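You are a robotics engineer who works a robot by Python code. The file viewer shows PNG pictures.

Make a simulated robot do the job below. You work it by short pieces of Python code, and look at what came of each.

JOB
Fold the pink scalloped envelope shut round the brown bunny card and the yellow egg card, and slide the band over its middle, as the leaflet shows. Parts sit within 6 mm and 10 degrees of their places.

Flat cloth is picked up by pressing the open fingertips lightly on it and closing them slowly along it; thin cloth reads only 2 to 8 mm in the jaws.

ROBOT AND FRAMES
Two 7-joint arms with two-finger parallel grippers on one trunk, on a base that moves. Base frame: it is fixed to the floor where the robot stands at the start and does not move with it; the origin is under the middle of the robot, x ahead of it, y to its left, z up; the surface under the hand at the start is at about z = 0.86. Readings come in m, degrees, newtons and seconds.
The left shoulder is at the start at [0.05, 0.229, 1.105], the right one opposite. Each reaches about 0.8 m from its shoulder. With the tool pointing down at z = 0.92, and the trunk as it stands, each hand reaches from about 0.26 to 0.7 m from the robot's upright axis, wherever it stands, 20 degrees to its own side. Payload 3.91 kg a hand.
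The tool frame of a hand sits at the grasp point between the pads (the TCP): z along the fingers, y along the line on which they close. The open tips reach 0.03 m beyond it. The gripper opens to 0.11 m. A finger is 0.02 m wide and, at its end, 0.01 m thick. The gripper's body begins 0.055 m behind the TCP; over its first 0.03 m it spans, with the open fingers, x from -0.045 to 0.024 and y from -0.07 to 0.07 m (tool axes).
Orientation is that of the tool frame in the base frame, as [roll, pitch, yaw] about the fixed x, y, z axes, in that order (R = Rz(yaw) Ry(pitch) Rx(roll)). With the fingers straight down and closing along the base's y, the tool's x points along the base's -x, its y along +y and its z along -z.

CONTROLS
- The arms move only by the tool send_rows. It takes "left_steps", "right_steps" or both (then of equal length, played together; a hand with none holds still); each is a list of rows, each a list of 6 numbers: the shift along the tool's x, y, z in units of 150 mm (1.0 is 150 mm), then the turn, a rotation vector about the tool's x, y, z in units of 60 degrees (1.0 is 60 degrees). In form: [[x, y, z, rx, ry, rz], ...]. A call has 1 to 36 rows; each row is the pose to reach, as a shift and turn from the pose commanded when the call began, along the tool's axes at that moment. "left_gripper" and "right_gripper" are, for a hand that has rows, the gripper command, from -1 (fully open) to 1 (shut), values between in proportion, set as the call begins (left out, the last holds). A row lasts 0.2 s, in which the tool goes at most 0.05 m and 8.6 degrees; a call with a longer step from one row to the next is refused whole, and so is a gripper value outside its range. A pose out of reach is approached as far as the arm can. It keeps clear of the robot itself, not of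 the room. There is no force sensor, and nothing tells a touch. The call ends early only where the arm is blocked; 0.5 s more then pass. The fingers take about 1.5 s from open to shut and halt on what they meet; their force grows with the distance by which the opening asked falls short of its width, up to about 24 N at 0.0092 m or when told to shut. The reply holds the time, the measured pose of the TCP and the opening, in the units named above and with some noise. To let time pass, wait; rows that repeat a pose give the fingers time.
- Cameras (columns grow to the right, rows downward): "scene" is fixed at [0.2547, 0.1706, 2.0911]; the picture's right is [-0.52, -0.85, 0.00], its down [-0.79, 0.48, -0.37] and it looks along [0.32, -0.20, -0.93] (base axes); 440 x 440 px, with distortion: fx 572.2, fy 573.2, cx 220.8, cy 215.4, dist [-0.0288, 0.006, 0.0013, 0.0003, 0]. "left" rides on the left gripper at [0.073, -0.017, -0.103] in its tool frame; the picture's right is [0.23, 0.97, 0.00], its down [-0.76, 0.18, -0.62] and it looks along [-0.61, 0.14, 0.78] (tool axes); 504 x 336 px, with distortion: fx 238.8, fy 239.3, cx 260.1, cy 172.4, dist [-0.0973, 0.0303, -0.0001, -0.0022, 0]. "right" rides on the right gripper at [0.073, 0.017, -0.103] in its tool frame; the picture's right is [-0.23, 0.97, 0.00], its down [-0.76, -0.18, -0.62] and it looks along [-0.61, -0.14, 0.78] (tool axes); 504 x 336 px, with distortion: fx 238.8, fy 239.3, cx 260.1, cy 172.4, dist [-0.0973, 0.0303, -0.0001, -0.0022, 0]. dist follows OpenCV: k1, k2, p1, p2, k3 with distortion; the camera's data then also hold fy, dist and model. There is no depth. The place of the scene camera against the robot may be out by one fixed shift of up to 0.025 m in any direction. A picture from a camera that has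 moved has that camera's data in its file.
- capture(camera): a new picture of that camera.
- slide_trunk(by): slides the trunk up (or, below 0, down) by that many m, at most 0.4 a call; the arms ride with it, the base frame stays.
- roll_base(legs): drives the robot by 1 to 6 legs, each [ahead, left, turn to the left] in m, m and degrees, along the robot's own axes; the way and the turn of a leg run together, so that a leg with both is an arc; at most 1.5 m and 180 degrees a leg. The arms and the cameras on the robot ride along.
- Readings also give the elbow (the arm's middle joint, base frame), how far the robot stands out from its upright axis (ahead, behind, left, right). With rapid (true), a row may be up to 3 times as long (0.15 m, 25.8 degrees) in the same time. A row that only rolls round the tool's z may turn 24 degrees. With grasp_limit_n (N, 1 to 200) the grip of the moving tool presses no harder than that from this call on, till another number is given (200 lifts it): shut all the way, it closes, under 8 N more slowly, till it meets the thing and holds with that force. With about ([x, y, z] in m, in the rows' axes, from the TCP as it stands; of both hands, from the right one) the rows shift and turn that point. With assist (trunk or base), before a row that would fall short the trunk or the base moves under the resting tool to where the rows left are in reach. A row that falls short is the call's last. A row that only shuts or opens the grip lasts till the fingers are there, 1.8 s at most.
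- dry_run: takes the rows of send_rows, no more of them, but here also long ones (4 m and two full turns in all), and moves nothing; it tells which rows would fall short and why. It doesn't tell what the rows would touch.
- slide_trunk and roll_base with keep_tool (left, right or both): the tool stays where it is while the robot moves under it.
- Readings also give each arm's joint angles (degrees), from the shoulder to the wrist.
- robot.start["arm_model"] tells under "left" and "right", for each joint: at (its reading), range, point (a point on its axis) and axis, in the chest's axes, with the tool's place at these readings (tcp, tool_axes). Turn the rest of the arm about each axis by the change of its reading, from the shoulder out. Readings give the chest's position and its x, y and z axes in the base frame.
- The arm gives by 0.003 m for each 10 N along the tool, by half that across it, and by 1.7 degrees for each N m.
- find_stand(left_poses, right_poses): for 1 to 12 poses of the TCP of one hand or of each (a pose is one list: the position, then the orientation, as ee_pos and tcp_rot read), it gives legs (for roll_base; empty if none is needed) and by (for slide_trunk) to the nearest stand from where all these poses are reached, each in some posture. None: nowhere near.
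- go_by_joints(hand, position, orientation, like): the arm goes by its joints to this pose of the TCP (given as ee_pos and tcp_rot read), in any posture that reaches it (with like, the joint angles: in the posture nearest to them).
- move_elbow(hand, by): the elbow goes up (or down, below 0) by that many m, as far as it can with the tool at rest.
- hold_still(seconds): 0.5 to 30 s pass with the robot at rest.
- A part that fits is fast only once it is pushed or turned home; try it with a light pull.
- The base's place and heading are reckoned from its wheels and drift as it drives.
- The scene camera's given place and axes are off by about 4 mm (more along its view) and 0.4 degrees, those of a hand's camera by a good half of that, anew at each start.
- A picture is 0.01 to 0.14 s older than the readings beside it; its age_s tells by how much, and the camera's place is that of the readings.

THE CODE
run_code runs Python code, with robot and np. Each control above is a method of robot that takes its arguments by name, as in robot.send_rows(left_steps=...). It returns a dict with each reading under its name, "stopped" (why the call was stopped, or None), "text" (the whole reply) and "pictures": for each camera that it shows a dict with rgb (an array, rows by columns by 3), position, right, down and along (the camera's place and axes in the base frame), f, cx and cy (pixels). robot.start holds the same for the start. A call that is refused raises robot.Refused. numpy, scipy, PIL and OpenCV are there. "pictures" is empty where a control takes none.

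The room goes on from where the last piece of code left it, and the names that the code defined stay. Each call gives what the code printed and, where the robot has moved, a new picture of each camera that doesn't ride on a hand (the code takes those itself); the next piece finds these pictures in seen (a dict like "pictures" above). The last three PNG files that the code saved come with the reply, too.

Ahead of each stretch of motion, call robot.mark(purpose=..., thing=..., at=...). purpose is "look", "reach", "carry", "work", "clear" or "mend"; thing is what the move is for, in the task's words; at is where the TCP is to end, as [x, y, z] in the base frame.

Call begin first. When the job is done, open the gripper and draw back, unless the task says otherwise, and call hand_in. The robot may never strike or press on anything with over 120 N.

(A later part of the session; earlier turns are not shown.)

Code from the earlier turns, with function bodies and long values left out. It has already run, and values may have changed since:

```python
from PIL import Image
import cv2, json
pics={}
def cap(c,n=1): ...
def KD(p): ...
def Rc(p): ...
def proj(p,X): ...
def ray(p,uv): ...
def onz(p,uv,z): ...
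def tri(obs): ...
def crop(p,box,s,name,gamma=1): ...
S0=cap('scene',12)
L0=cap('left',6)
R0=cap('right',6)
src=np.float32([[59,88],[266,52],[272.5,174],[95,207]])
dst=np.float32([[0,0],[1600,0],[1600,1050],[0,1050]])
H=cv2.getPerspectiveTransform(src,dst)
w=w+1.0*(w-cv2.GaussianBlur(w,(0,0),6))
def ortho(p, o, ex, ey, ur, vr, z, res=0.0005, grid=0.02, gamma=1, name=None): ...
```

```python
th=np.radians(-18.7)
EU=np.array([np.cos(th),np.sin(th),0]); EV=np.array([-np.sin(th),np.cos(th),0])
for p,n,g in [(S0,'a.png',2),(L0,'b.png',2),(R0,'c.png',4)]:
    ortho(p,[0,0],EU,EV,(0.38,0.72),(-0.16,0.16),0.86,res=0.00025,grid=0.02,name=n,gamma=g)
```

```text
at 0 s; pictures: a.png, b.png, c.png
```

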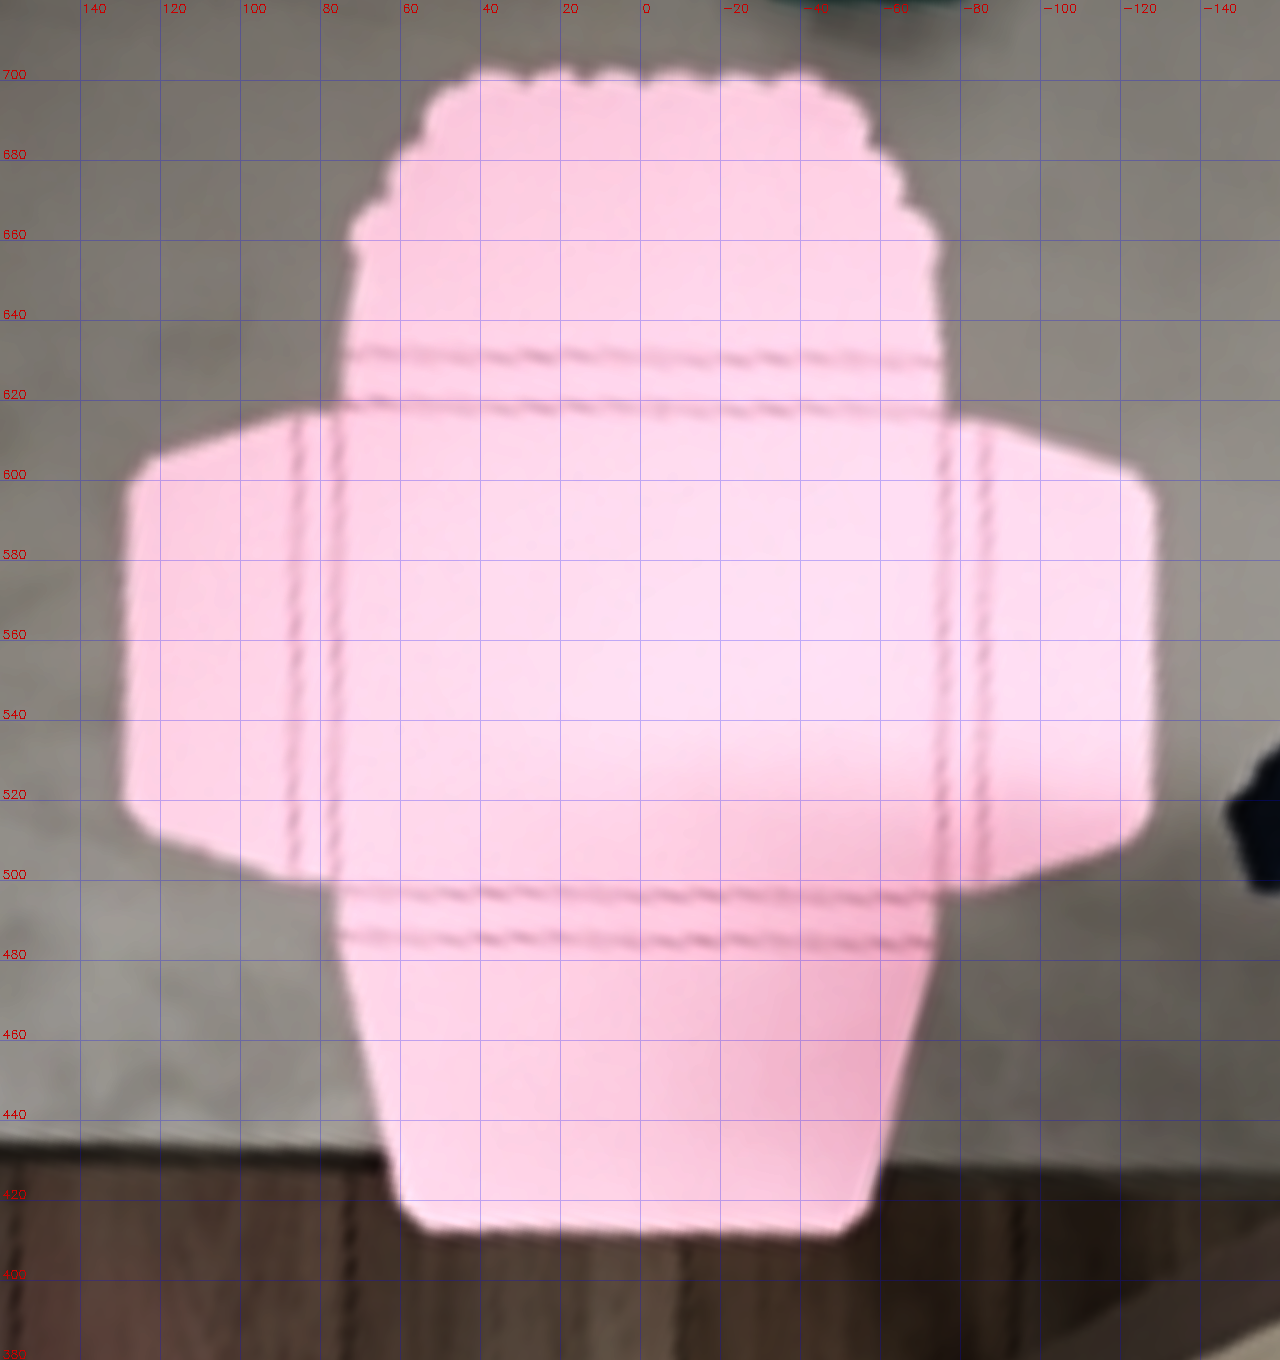

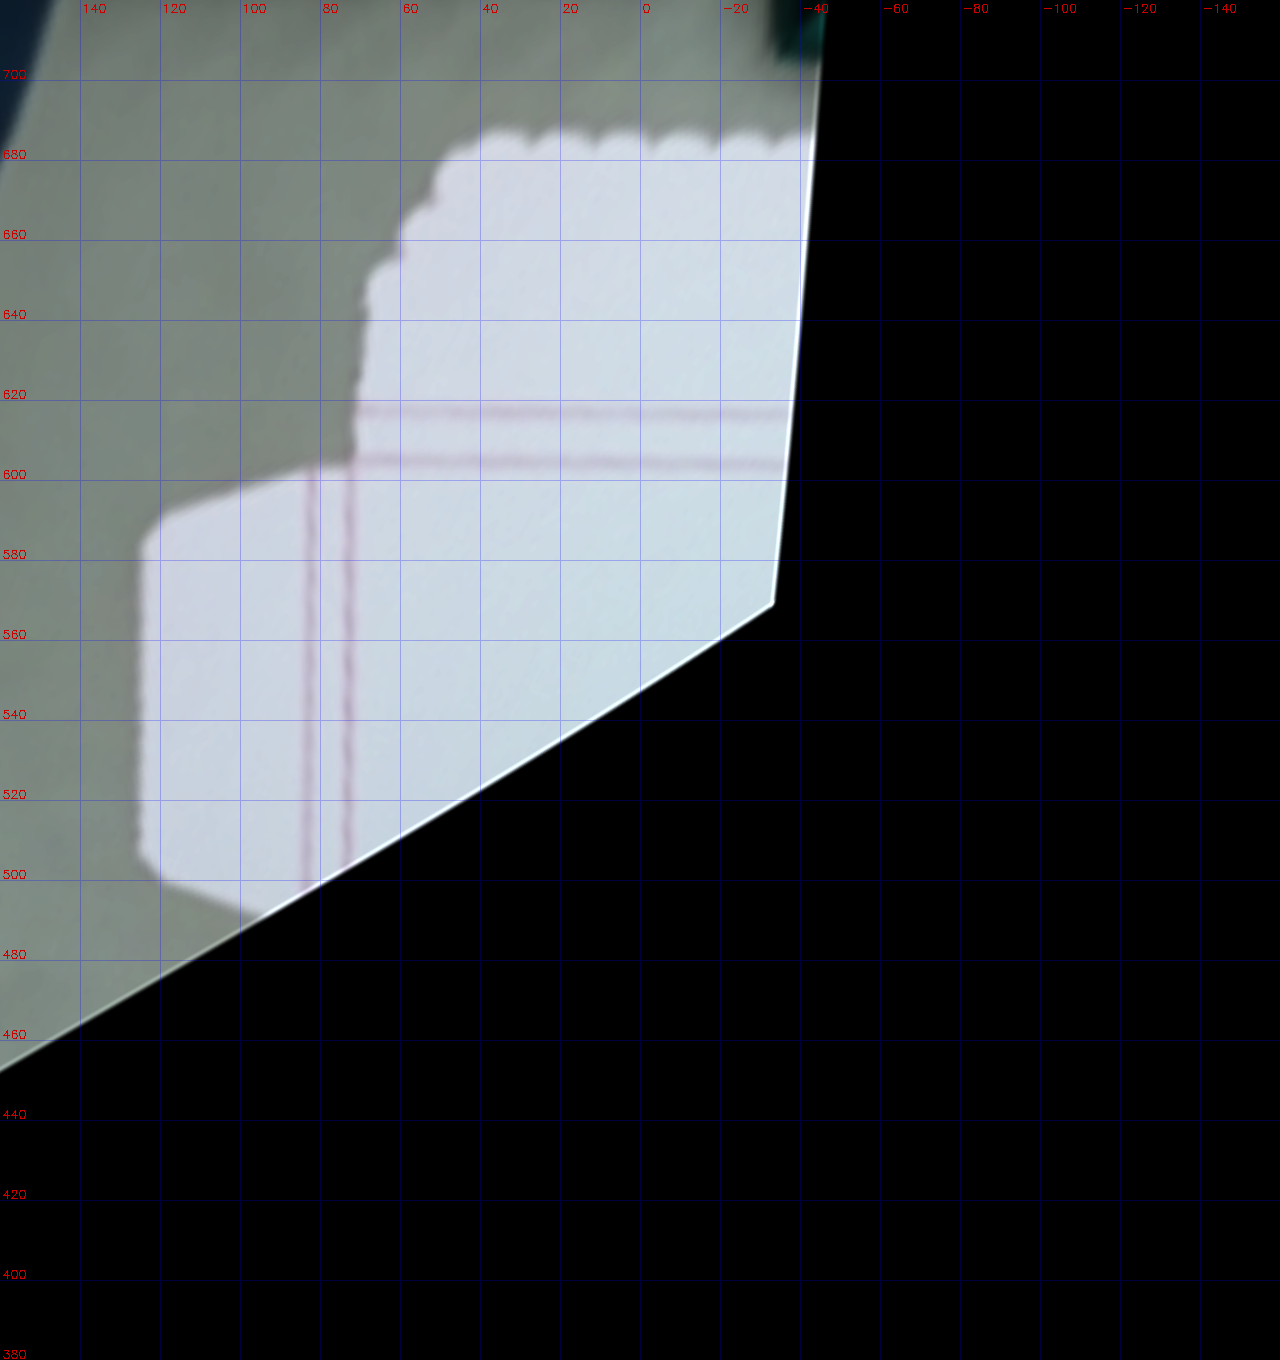

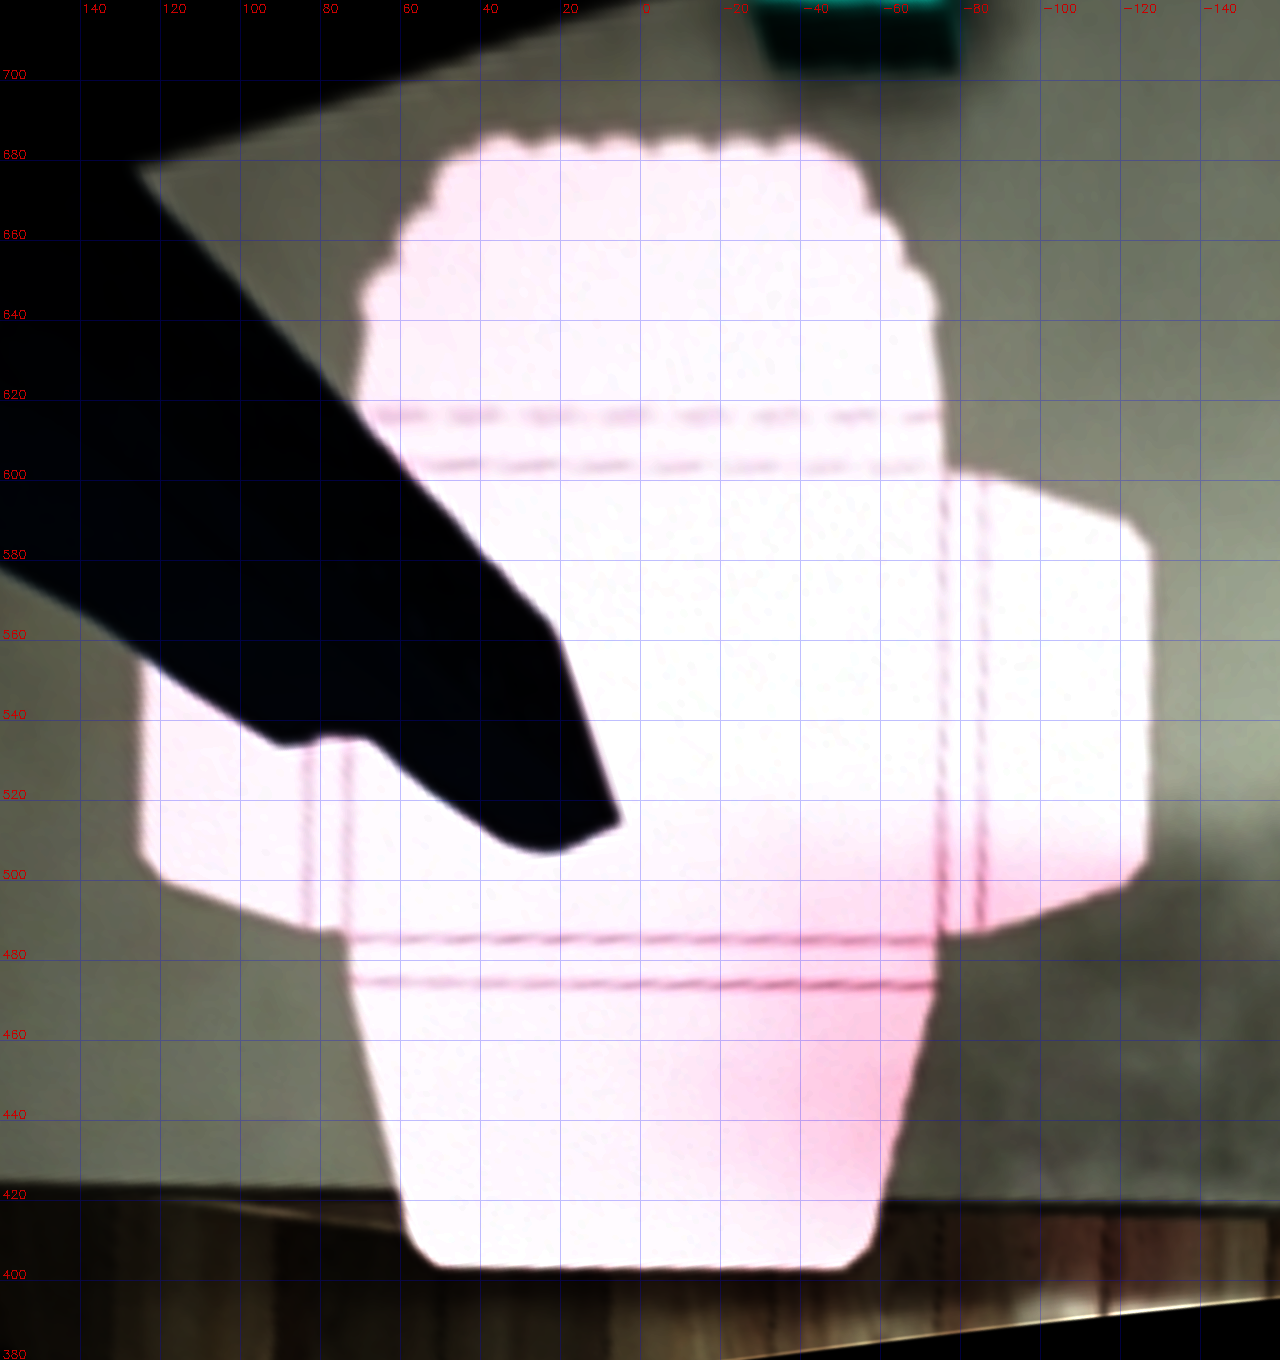

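```python
from scipy.spatial.transform import Rotation as Rot, Slerp
from scipy.optimize import least_squares
rs=[robot.capture(camera='scene') for i in range(10)]
print(rs[0].keys())
for k in ['left_ee_pos','right_ee_pos','left_tcp_rot','right_tcp_rot','left_grip_width','robot x, y, heading','chest position','left_joint angles']:
    if k in rs[0]:
        a=np.array([r[k] for r in rs]); print(k,a.mean(0).round(4),a.std(0).round(4))
print(rs[0]['text'])
def T(u,v,z): return u*EU+v*EV+np.array([0,0,z])
# (u,v) in scene ortho, (u,v) in hand-camera ortho
pairs=[((619.7,75.3),(605,71.5)),((617,-76.3),(603,-76)),((497.5,76.3),(485.7,73)),((495.5,-75.3),(484.8,-75.3)),
((486.5,75.8),(474.7,72.6)),((484,-74),(473.5,-74.3)),((631.5,74.5),(617.3,71)),((629,-75.8),(615.7,-75.6)),
((519,129.5),(507,125.3)),((598,128),(584,124.7)),((596,-129.3),(582,-128)),((517,-128),(505.5,-127)),((411.8,53),(403.2,50)),((410.8,-50),(402.6,-51.5))]
uv=np.array([proj(S0,T(a[0]/1e3,a[1]/1e3,0.86))[0] for a,b in pairs]); X=np.array([T(b[0]/1e3,b[1]/1e3,0.86) for a,b in pairs])
def adj(p,x):
    q=dict(p); q['position']=p['position']+x[:3]; M=Rot.from_rotvec(x[3:6]).as_matrix()
    for k in ['right','down','along']: q[k]=M@p[k]
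    return q
f=lambda x: np.r_[((proj(adj(S0,x),X)-uv)/0.3).ravel(),x[:3]/0.018,x[3:]/np.radians(0.4)]
sol=least_squares(f,np.zeros(6)); XS=sol.x; print(XS.round(4),np.abs(f(XS)[:-6]*0.3).max())
S0c=adj(S0,XS)
# leaflet
bl=onz(S0c,[95,207],0.862)[0]; br=onz(S0c,[272.5,174],0.862)[0]
def tf(x):
    up=np.cos(x[1])*np.cross([0,0,1],(br-bl)/np.linalg.norm(br-bl))+np.sin(x[1])*np.array([0,0,1])
    return bl+x[0]*up, br+x[0]*up
s=least_squares(lambda x:(proj(S0c,tf(x))-np.array([[59,88],[266,52]])).ravel(),[0.28,0.6]); print(s.x,s.fun)
tl,tr=tf(s.x)
def UV(X): X=np.array(X); return np.array([X@EU,X@EV,X[...,2]]).T
print('leaflet',UV([bl,br,tl,tr]).round(3))
ortho(S0c,[0,0],EU,EV,(0.56,0.88),(-0.12,0.48),0.87,res=0.0004,grid=0.02,name='a.png')
ortho(L0,[0,0],EU,EV,(0.56,0.76),(0.2,0.48),0.87,res=0.00025,grid=0.02,name='b.png')
ortho(R0,[0,0],EU,EV,(0.56,0.76),(0.2,0.48),0.87,res=0.00025,grid=0.02,name='c.png')
```

```text
dict_keys(['stopped', 'text', 'taken', 'pictures'])
taken
[-0.0006 -0.0046 -0.0262 -0.0009  0.0053  0.002 ] 0.4422199841772567
[0.29903708 1.05479875] [ 0.47423376 -0.55027438  0.50209411  0.37966402]
leaflet [[ 0.738  0.405  0.862]
 [ 0.731 -0.01   0.862]
 [ 0.885  0.403  1.122]
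 [ 0.879 -0.013  1.122]]
at 0 s; pictures: a.png, b.png, c.png
```

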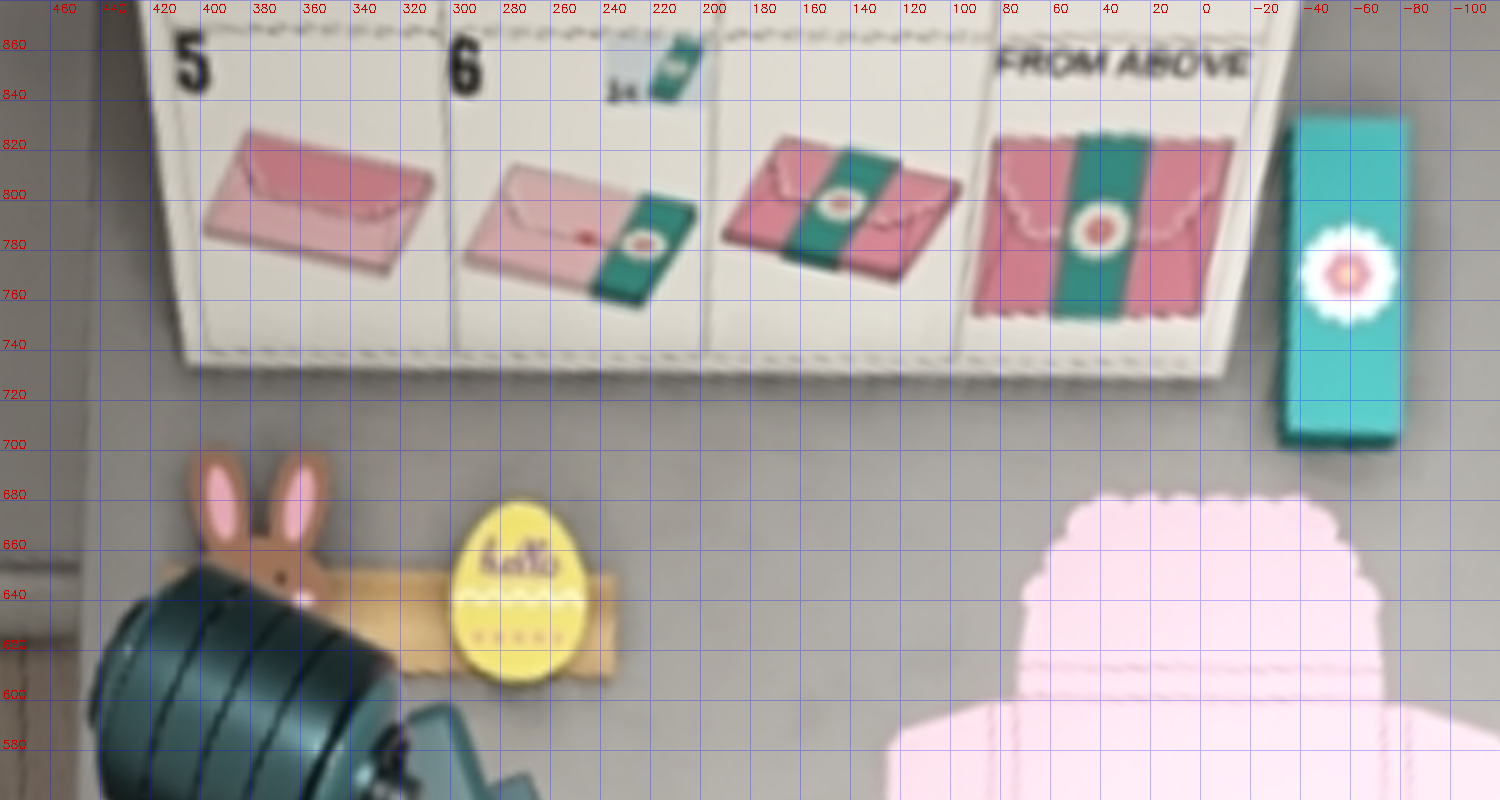

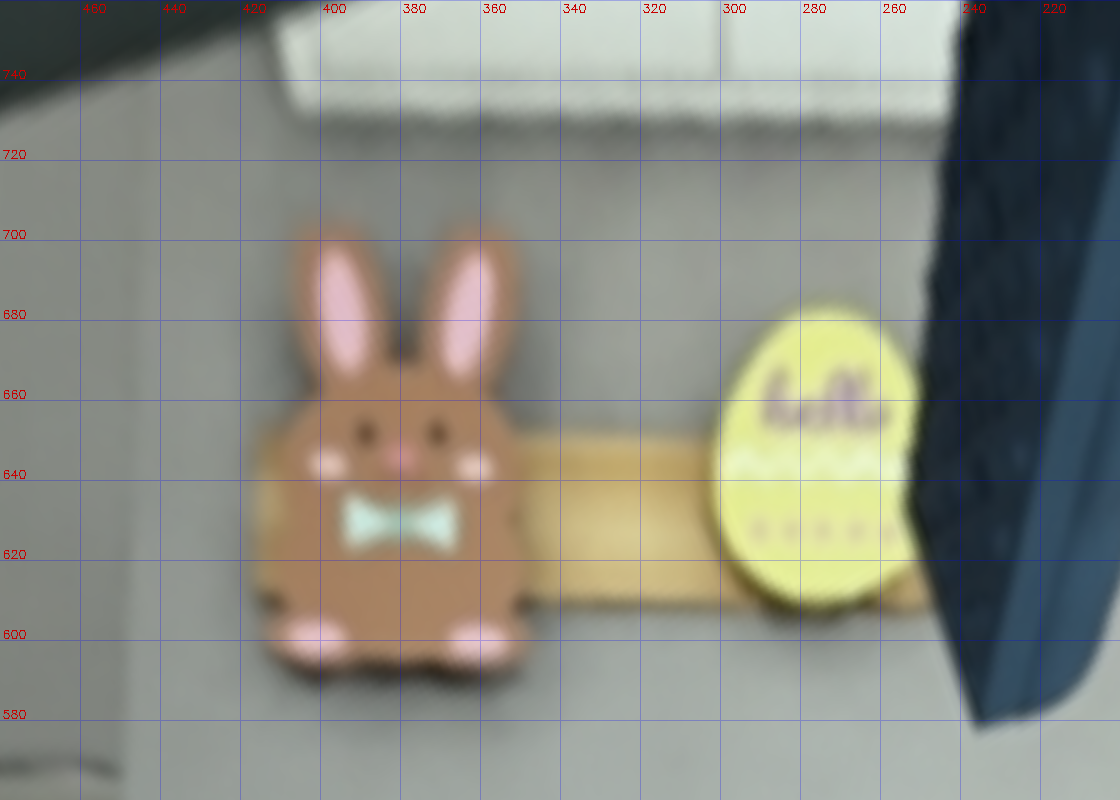

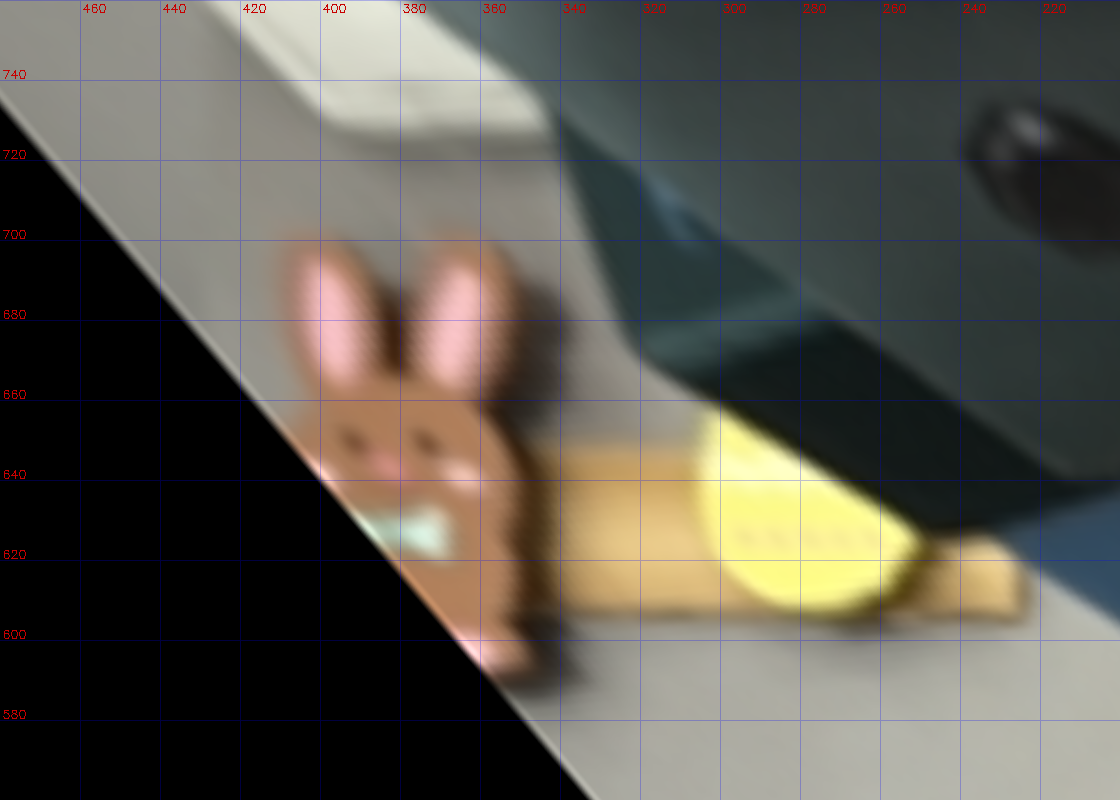

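```python
AM=robot.start['arm_model']
def fk(h,q,full=False):
    m=AM[h]; d=np.radians(np.array(q)-np.array(m['at']))
    R=np.eye(3); t=np.zeros(3); pts=[]; axs=[]
    for i in range(7):
        p=np.array(m['point'][i]); a=np.array(m['axis'][i]); a=a/np.linalg.norm(a)
        pts.append(R@p+t); axs.append(R@a)
        Ri=Rot.from_rotvec(a*d[i]).as_matrix(); ti=p-Ri@p
        t=R@ti+t; R=R@Ri
    P=R@np.array(m['tcp'])+t; A=R@np.array(m['tool_axes']).T
    return (P,A,np.array(pts),np.array(axs)) if full else (P,A)
def ik(h,P,A,q0,it=80,center=0.02):
    m=AM[h]; rg=np.array(m['range']); q=np.array(q0,float); mid=rg.mean(1); hw=(rg[:,1]-rg[:,0])/2
    for k in range(it):
        p,a,pts,axs=fk(h,q,True)
        e=np.r_[P-p,0.25*Rot.from_matrix(A@a.T).as_rotvec()]
        J=np.r_[np.cross(axs,p-pts).T,0.25*axs.T]
        s=(q-mid)/hw
        W=np.ones(7)
        for rep in range(3):
            Jw=J*W; Jp=W[:,None]*(Jw.T@np.linalg.inv(Jw@Jw.T+1e-5*np.eye(6)))
            dq=Jp@e+((np.eye(7)-Jp@J)@(-center*s**5*W*5) if k<it-10 else 0)
            qn=q+np.degrees(dq)*min(1,0.3/max(1e-9,np.abs(dq).max()))
            bad=((qn<rg[:,0])&(q<=rg[:,0]+1e-6))|((qn>rg[:,1])&(q>=rg[:,1]-1e-6))
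            if not bad.any(): break
            W[bad]=0
        q=np.clip(qn,rg[:,0],rg[:,1])
    p,a,pts,axs=fk(h,q,True)
    return q,np.linalg.norm(P-p),np.degrees(Rot.from_matrix(A@a.T).magnitude()),pts[3]
RD=np.diag([-1.,1,-1])
def Rz(d): return Rot.from_euler('z',d,degrees=True).as_matrix()
def Ry(d): return Rot.from_euler('y',d,degrees=True).as_matrix()
def Rx(d): return Rot.from_euler('x',d,degrees=True).as_matrix()
def axes(z,x):
    z=np.array(z,float); z/=np.linalg.norm(z); x=np.array(x,float); x=x-z*(x@z); x/=np.linalg.norm(x)
    return np.c_[x,np.cross(z,x),z]
def chain(h,seq,q0,stand,cz=1.104,n=8):
    # seq in table axes; stand=(u,v)
    q=np.array(q0,float); P0,A0=fk(h,q)
    for name,P,A in seq:
        P=np.array(P)-np.array([stand[0],stand[1],cz])
        sl=Slerp([0,1],Rot.from_matrix([A0,A]))
        for s in np.linspace(0,1,n+1)[1:]:
            q,ep,er,el=ik(h,P0+(P-P0)*s,sl(s).as_matrix(),q,it=25)
        P0,A0=P,A
        print(h,name,q.round(0),'err %.3f %.1f'%(ep,er),'elbow',(el+[stand[0],stand[1],cz]).round(2))
    return q
qL=AM['left']['at']; qR=AM['right']['at']
for stand in [(0.05,0.03),(0.08,0.03)]:
    print(stand)
    chain('left',[('look',(0.66,0.25,1.02),Ry(-45)@RD),('bunny',(0.63,0.38,0.90),RD),('place',(0.53,0.035,0.892),RD),('egg',(0.64,0.275,0.9),RD),('place',(0.545,-0.04,0.892),RD),
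      ('side',(0.545,0.137,0.89),Rz(-90)@RD),('side2',(0.545,0.05,0.905),Rx(-25)@Rz(-90)@RD)],qL,stand)
    chain('right',[('side',(0.545,-0.137,0.89),Rz(90)@RD),('side2',(0.545,-0.05,0.905),Rx(25)@Rz(90)@RD),('top',(0.70,0,0.89),RD),('band',(0.765,-0.057,0.895),Ry(-25)@RD)],qR,stand)
```

```text
(0.05, 0.03)
left look [ 103.   47.  -99.   98. -119.   63. -119.] err 0.000 0.0 elbow [0.32 0.47 1.15]
left bunny [  91.   43.  -95.   62.  -87.   87. -161.] err 0.000 0.0 elbow [0.34 0.46 1.11]
left place [  94.   12.  -99.   82.  -85.   82. -111.] err 0.000 0.0 elbow [0.41 0.31 1.12]
left egg [  92.   33.  -97.   63.  -86.   86. -150.] err 0.000 0.0 elbow [0.37 0.41 1.11]
left place [  92.   -2.  -98.   65.  -84.   83. -113.] err 0.000 0.0 elbow [0.41 0.23 1.11]
left side [ 125.   46. -132.  109.  -90.   70. -172.] err 0.175 44.9 elbow [0.29 0.47 1.22]
left side2 [ 125.   45. -130.  113.  -95.   43. -172.] err 0.159 36.9 elbow [0.3  0.47 1.23]
right side [ -63.  147.   46.  118. -103.   53. -172.] err 0.054 21.9 elbow [ 0.34 -0.36  1.21]
right side2 [ -64.  147.   49.  116. -101.   29. -172.] err 0.045 19.4 elbow [ 0.35 -0.36  1.21]
right top [ -66.  147.   57.   92.  -71.   51. -130.] err 0.151 20.6 elbow [ 0.35 -0.35  1.2 ]
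right band [ -66.  147.   52.   88.  -92.   37. -123.] err 0.133 14.1 elbow [ 0.35 -0.35  1.2 ]
(0.08, 0.03)
left look [ 104.   50.  -98.  106. -120.   66. -116.] err 0.000 0.0 elbow [0.34 0.48 1.15]
left bunny [  92.   49.  -96.   73.  -88.   86. -157.] err 0.000 0.0 elbow [0.35 0.48 1.11]
left place [  94.   14.  -99.   90.  -86.   82. -105.] err 0.000 0.0 elbow [0.43 0.32 1.12]
left egg [  93.   38.  -97.   74.  -86.   85. -144.] err 0.000 0.0 elbow [0.39 0.43 1.11]
left place [  93.   -0.  -99.   74.  -84.   82. -107.] err 0.000 0.0 elbow [0.44 0.24 1.12]
left side [ 126.   45. -133.  113.  -89.   69. -172.] err 0.155 40.3 elbow [0.32 0.47 1.23]
left side2 [ 139.   44. -145.  117.  -89.   38. -172.] err 0.203 40.6 elbow [0.29 0.47 1.27]
right side [ -61.  147.   46.  121. -101.   54. -172.] err 0.049 19.2 elbow [ 0.37 -0.36  1.22]
right side2 [ -62.  147.   47.  120.  -99.   29. -172.] err 0.040 16.8 elbow [ 0.37 -0.36  1.22]
right top [ -66.  147.   57.   94.  -72.   52. -128.] err 0.136 18.9 elbow [ 0.38 -0.35  1.2 ]
right band [ -66.  147.   53.   91.  -93.   39. -120.] err 0.115 12.7 elbow [ 0.38 -0.35  1.2 ]
at 0 s; pictures: none, as the robot has not moved
```

```python
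rng=np.random.default_rng(0)
def sols(h,P,A,stand,cz=1.104,n=30):
    rg=np.array(AM[h]['range']); out={}
    for i in range(n):
        q,ep,er,el=ik(h,np.array(P)-[stand[0],stand[1],cz],A,rng.uniform(rg[:,0],rg[:,1]),it=70)
        if ep<1e-3 and er<0.3:
            key=(q[1]>90,q[5]>0,q[6]>0,q[2]>0)
            mg=np.min(np.minimum(q-rg[:,0],rg[:,1]-q))
            if key not in out or mg>out[key][0]: out[key]=(mg,q,el+[stand[0],stand[1],cz])
    for k,(mg,q,el) in out.items(): print('   ',q.round(0),'margin %.0f'%mg,el.round(2))
stand=(0.05,0.03)
for h,s in [('left',1),('right',-1)]:
    for name,P,A in [('def',(0.545,s*0.137,0.89),RD),('out',(0.545,s*0.137,0.89),Rz(-90*s)@RD),('in',(0.545,s*0.137,0.89),Rz(90*s)@RD),('horiz',(0.42,s*0.05,0.867),Ry(-90)@Rz(-90*s)@RD)]:
        print(h,name); sols(h,P,A,stand,n=16)
```

```text
left def
    [ 101.   26. -109.   89.  -80.   76. -120.] margin 38 [0.38 0.38 1.15]
    [ 85.  28. -87.  89.  86. -90.  61.] margin 25 [0.38 0.39 1.08]
left out
    [ 91.  28. -96.  89.  91. -84. -29.] margin 31 [0.38 0.39 1.11]
    [ 104.   25. -115.   89.  -76.   72.  149.] margin 23 [0.38 0.37 1.17]
left in
    [ 102.   26. -111.   89.  101.  -75.  150.] margin 22 [0.38 0.38 1.16]
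    [  97.   27. -104.   89.  -84.   79.  -29.] margin 36 [0.38 0.38 1.13]
left horiz
    [-17.   2. -48. 120. -86. -46. -22.] margin 24 [0.02 0.26 0.8 ]
    [-16.   4. -49. 120.  95.  48. 158.] margin 14 [0.03 0.26 0.8 ]
right def
    [  94.   37. -100.   93.   93.  -83.   55.] margin 32 [ 0.36 -0.37  1.12]
    [  99.   36. -107.   93.  -83.   78. -125.] margin 37 [ 0.36 -0.37  1.14]
right out
    [ 86.  38. -89.  93.  87. -89. -35.] margin 26 [ 0.36 -0.37  1.09]
    [  94.   37. -100.   93.  -87.   83.  145.] margin 27 [ 0.36 -0.37  1.12]
right in
    [ 94.  37. -99.  93. -87.  83. -35.] margin 32 [ 0.36 -0.37  1.12]
    [  94.   37. -101.   93.   93.  -82.  145.] margin 27 [ 0.36 -0.37  1.12]
right horiz
    [-21.  10. -40. 127. -80. -42. -22.] margin 17 [ 0.   -0.24  0.81]
    [  51.   29. -112.  127.  130.  109. -172.] margin 0 [ 0.31 -0.33  0.92]
    [-17.  14. -44. 127. 102.  47. 159.] margin 13 [ 0.02 -0.26  0.81]
at 0 s; pictures: none, as the robot has not moved
```

```python
def leafview(p,box,res,name,corners=None):
    b0,b1,t0=corners if corners is not None else (bl,br,tl)
    ex=(b1-b0)/np.linalg.norm(b1-b0); ey=(t0-b0); ey=ey-ex*(ey@ex); ey/=np.linalg.norm(ey)
    xs=np.arange(box[0],box[1],res); ys=np.arange(box[3],box[2],-res)
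    Y,Xx=np.meshgrid(ys,xs,indexing='ij')
    P=b0+Xx[...,None]*ex+Y[...,None]*ey
    uv=proj(p,P.reshape(-1,3)).reshape(Y.shape+(2,)).astype(np.float32)
    im=cv2.remap(p['rgb'],uv[...,0],uv[...,1],cv2.INTER_LANCZOS4)
    Image.fromarray(im).save(name); return im
leafview(S0c,(0.1,0.42,0.14,0.28),0.0002,'a.png')
print(UV(onz(S0c,[[315,405],[335,390],[355,410]],0.1)).round(3))
```

```text
[[ 0.234 -0.095  0.1  ]
 [ 0.265 -0.173  0.1  ]
 [ 0.19  -0.219  0.1  ]]
at 0 s; pictures: a.png
```

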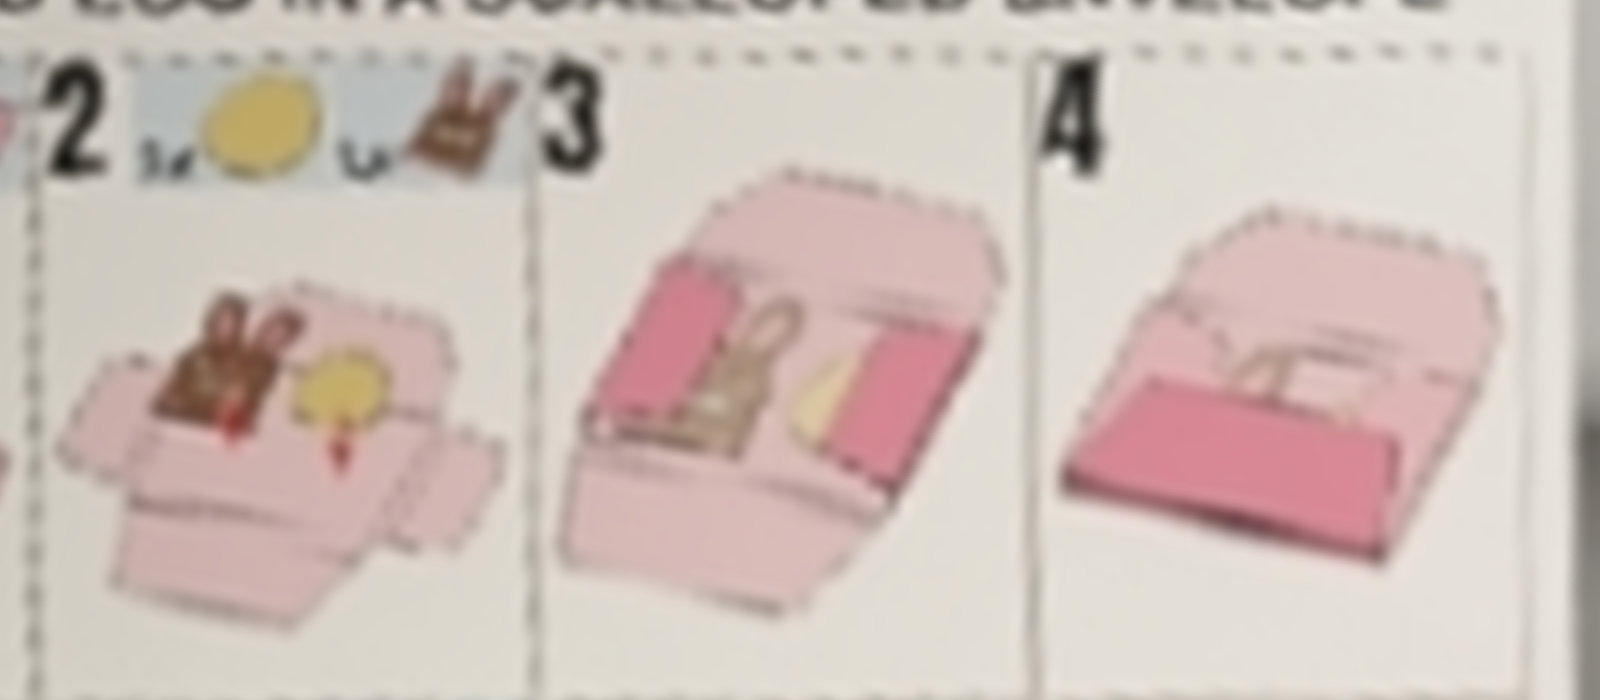

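```python
tgt=T(0.05,0.0,0)[:2]-np.array([-0.0013,-0.0013])
turn=-19.0
a=np.radians(turn); ch=Rz(0.2-turn/2)[:2,:2]@tgt/(np.sin(a/2)/(a/2))
print(ch)
robot.mark(purpose='reach',thing='brown bunny card',at=[float(x) for x in T(0.56,0.174,1.17)])
r=robot.roll_base(legs=[[float(ch[0]),float(ch[1]),turn]])
print(r['text'])
S1=adj(cap('scene',8),XS); L1=cap('left',4); R1=cap('right',4)
ortho(L1,[0,0],EU,EV,(0.4,0.8),(-0.16,0.46),0.86,res=0.0004,grid=0.02,name='b.png')
ortho(R1,[0,0],EU,EV,(0.38,0.78),(-0.3,0.3),0.86,res=0.0004,grid=0.02,name='c.png',gamma=2)
```

```text
[ 0.05067868 -0.00635033]
t: 1.5
left_ee_pos: [0.5868, -0.0151, 1.1691]
left_tcp_rot: [180.0, 0.0, 161.0]
left_grip_width: 0.1099
left_joint angles: [114.8, 27.2, -82.5, 68.1, -75.2, 115.2, -134.2]
left_elbow: [0.4573, 0.2163, 1.2267]
right_ee_pos: [0.3292, -0.4034, 1.1171]
right_tcp_rot: [180.0, 0.0, 160.9]
right_grip_width: 0.1099
right_joint angles: [-19.3, 134.7, 35.3, 105.7, -47.7, 86.1, -144.2]
right_elbow: [0.037, -0.4754, 1.3158]
trunk travel left (down, up): [-0.325, 0.178]
robot x, y, heading: [0.0453, -0.0103, -19.4]
stands out: [0.557, 0.295, 0.42, 0.516]
chest position: [0.0486, -0.0127, 1.1047]
chest axes: [[0.9451, -0.3268, 0.0002], [0.3268, 0.9451, -0.0003], [-0.0001, 0.0004, 1.0]]
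at 2 s; pictures: scene, b.png, c.png
```

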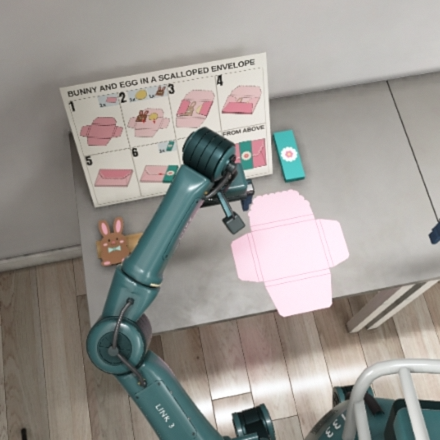

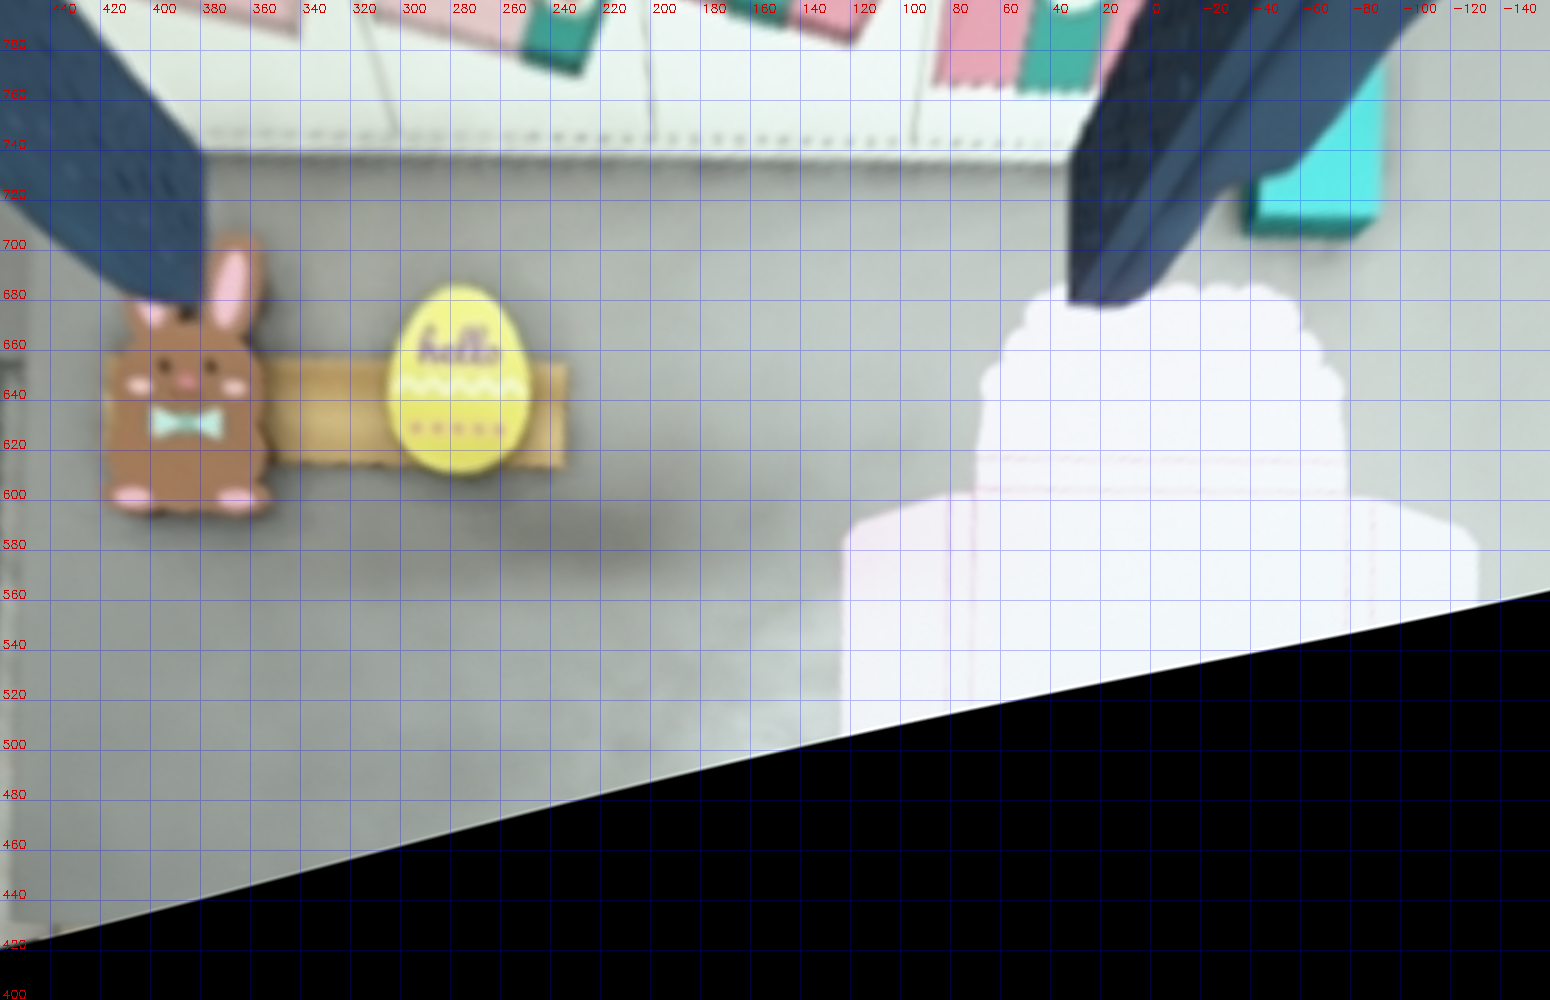

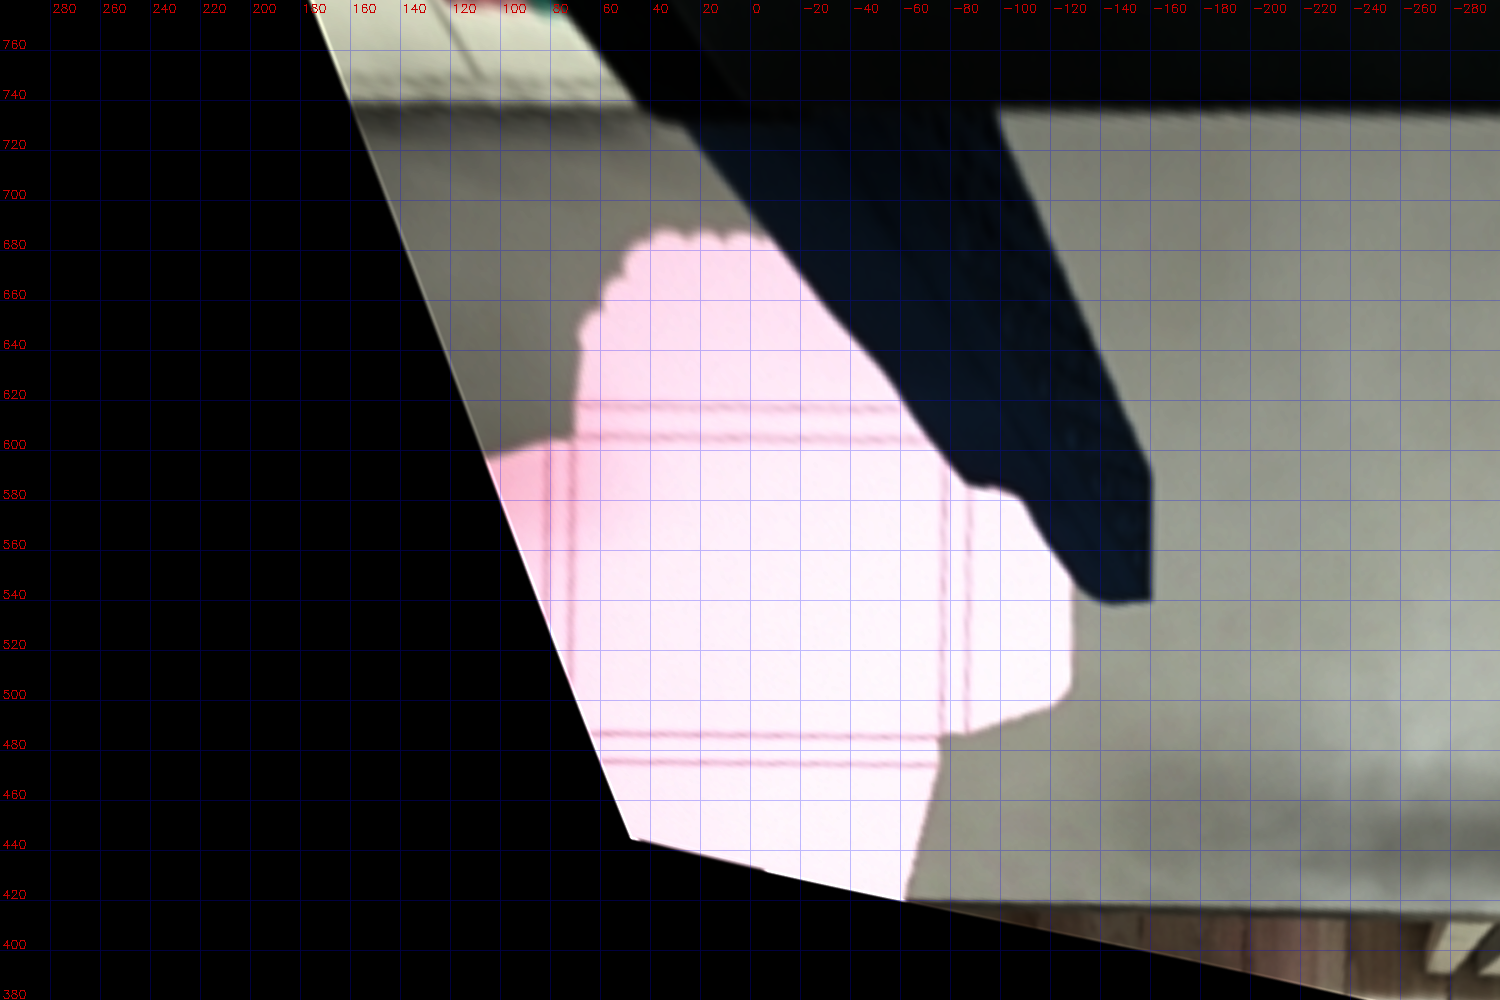

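```python
th=np.radians(-19.3)
EU=np.array([np.cos(th),np.sin(th),0]); EV=np.array([-np.sin(th),np.cos(th),0]); MT=np.c_[EU,EV,[0,0,1]]
def meas(r,h): return MT.T@np.array(r[h+'_ee_pos']), MT.T@Rot.from_euler('xyz',r[h+'_tcp_rot'],degrees=True).as_matrix()
cmd={h:meas(r,h) for h in ['left','right']}
last=r
def path(h,wps,vmax=0.04,wmax=7.5,n=None,smooth=True):
    # wps: list of (P,A) in table axes; even steps along a corner-rounded polyline
    Ps=[cmd[h][0]]+[np.array(w[0],float) for w in wps]; As=[cmd[h][1]]+[w[1] for w in wps]
    cost=[max(np.linalg.norm(Ps[i+1]-Ps[i])/(wps[i][2] if len(wps[i])>2 else vmax),np.degrees(Rot.from_matrix(As[i+1]@As[i].T).magnitude())/wmax,1e-3) for i in range(len(wps))]
    out=[]
    for i,c in enumerate(cost):
        k=int(np.ceil(c-1e-6)); sl=Slerp([0,1],Rot.from_matrix([As[i],As[i+1]]))
        for s in np.arange(1,k+1)/k: out.append((Ps[i]+(Ps[i+1]-Ps[i])*s,sl(s).as_matrix()))
    return out
def torows(h,poses):
    P0,A0=cmd[h]
    return [[float(x) for x in np.r_[A0.T@(np.array(P)-P0)/0.15,np.degrees(Rot.from_matrix(A0.T@A).as_rotvec())/60]] for P,A in poses]
def report(r,hs=('left','right')):
    for h in hs:
        P,A=meas(r,h); 
        print(h,'uvz',(P*1e3).round(1),'d',((P-cmd[h][0])*1e3).round(1),'drot',np.degrees(Rot.from_matrix(A@cmd[h][1].T).as_rotvec()).round(2),'w',r[h+'_grip_width'],'q',np.round(r[h+'_joint angles']))
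    print('t',r['t'],'stopped',r['stopped'],'chest',r['chest position'])
def gcmd(w): return float(np.clip(1-2*w/0.11,-1,1))
def send(left=None,right=None,lg=None,rg=None,dry=False,**kw):
    global last
    n=max(len(left or []),len(right or [])); a={}
    if left: left=list(left)+[left[-1]]*(n-len(left)); a['left_steps']=torows('left',left)
    if right: right=list(right)+[right[-1]]*(n-len(right)); a['right_steps']=torows('right',right)
    if dry:
        r=robot.dry_run(**a); print(n,'rows:',r['text']); return r
    if lg is not None: a['left_gripper']=gcmd(lg)
    if rg is not None: a['right_gripper']=gcmd(rg)
    r=robot.send_rows(**a,**kw); last=r
    if left: cmd['left']=(np.array(left[-1][0],float),left[-1][1])
    if right: cmd['right']=(np.array(right[-1][0],float),right[-1][1])
    report(r,[h for h,x in [('left',left),('right',right)] if x])
    if r['stopped']: print(r['text'])
    return r
def mark(p,thing,P): robot.mark(purpose=p,thing=thing,at=[round(float(x),4) for x in MT@np.array(P,float)])
P=(0.715,0.235,1.05)
pl=path('left',[(P,Ry(-42)@RD)])
send(left=pl,dry=True)
mark('look','leaflet: places of the cards',P)
r=send(left=pl); print(r['text'])
L2=cap('left',8); crop(L2,(0,0,504,336),3,'a.png')
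```

```text
6 rows: every row is in reach
left uvz [ 713.8  234.8 1050.2] d [-1.2 -0.2  0.2] drot [ 0.22  0.2  -0.2 ] w 0.1099 q [ 101.   39.  -91.   79. -111.   66. -135.]
t 3.2 stopped None chest [0.0492, -0.0141, 1.1055]
t: 3.2
left_ee_pos: [0.7513, -0.0143, 1.0502]
left_tcp_rot: [179.7, 41.8, 160.3]
left_grip_width: 0.1099
left_joint angles: [100.7, 38.8, -91.2, 79.0, -111.1, 65.7, -135.3]
left_elbow: [0.4612, 0.2721, 1.1561]
right_ee_pos: [0.3295, -0.4033, 1.1167]
right_tcp_rot: [180.0, 0.0, 160.9]
right_grip_width: 0.1099
right_joint angles: [-19.3, 134.7, 35.3, 105.8, -47.8, 86.0, -144.1]
right_elbow: [0.0344, -0.4757, 1.3149]
left joints allow a turn about the tool's z of: [40.0, -340.0]
trunk travel left (down, up): [-0.325, 0.178]
robot x, y, heading: [0.0455, -0.0104, -19.4]
stands out: [0.693, 0.295, 0.47, 0.516]
chest position: [0.0492, -0.0141, 1.1055]
chest axes: [[0.9449, -0.3273, 0.0001], [0.3273, 0.9449, 0.0001], [-0.0002, -0.0001, 1.0]]
at 3 s; pictures: scene, a.png
```

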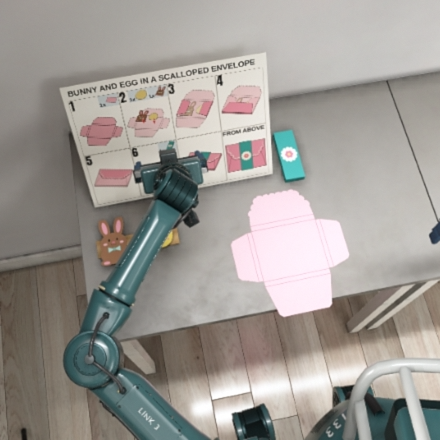

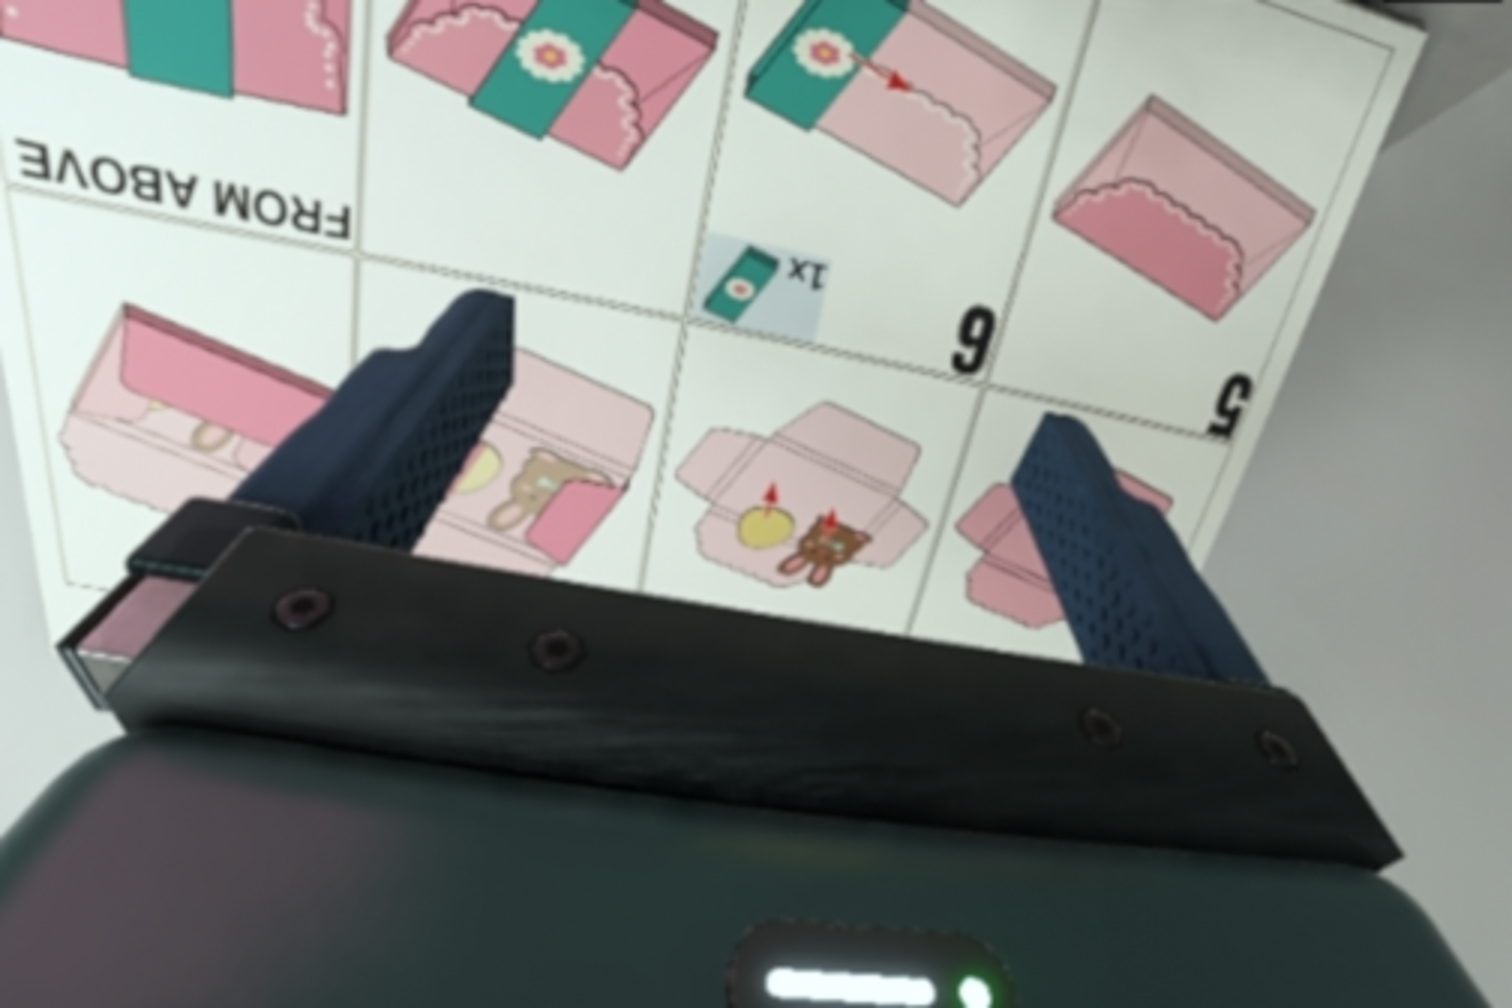

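```python
im2=leafview(L2,(0.1,0.32,0.15,0.275),0.00014,'a.png')
leafview(L2,(0.0,0.42,0.0,0.28),0.00028,'b.png')
im2s=leafview(S0c,(0.1,0.32,0.15,0.275),0.00014,'c.png')
```

```text
at 3 s; pictures: a.png, b.png, c.png
```

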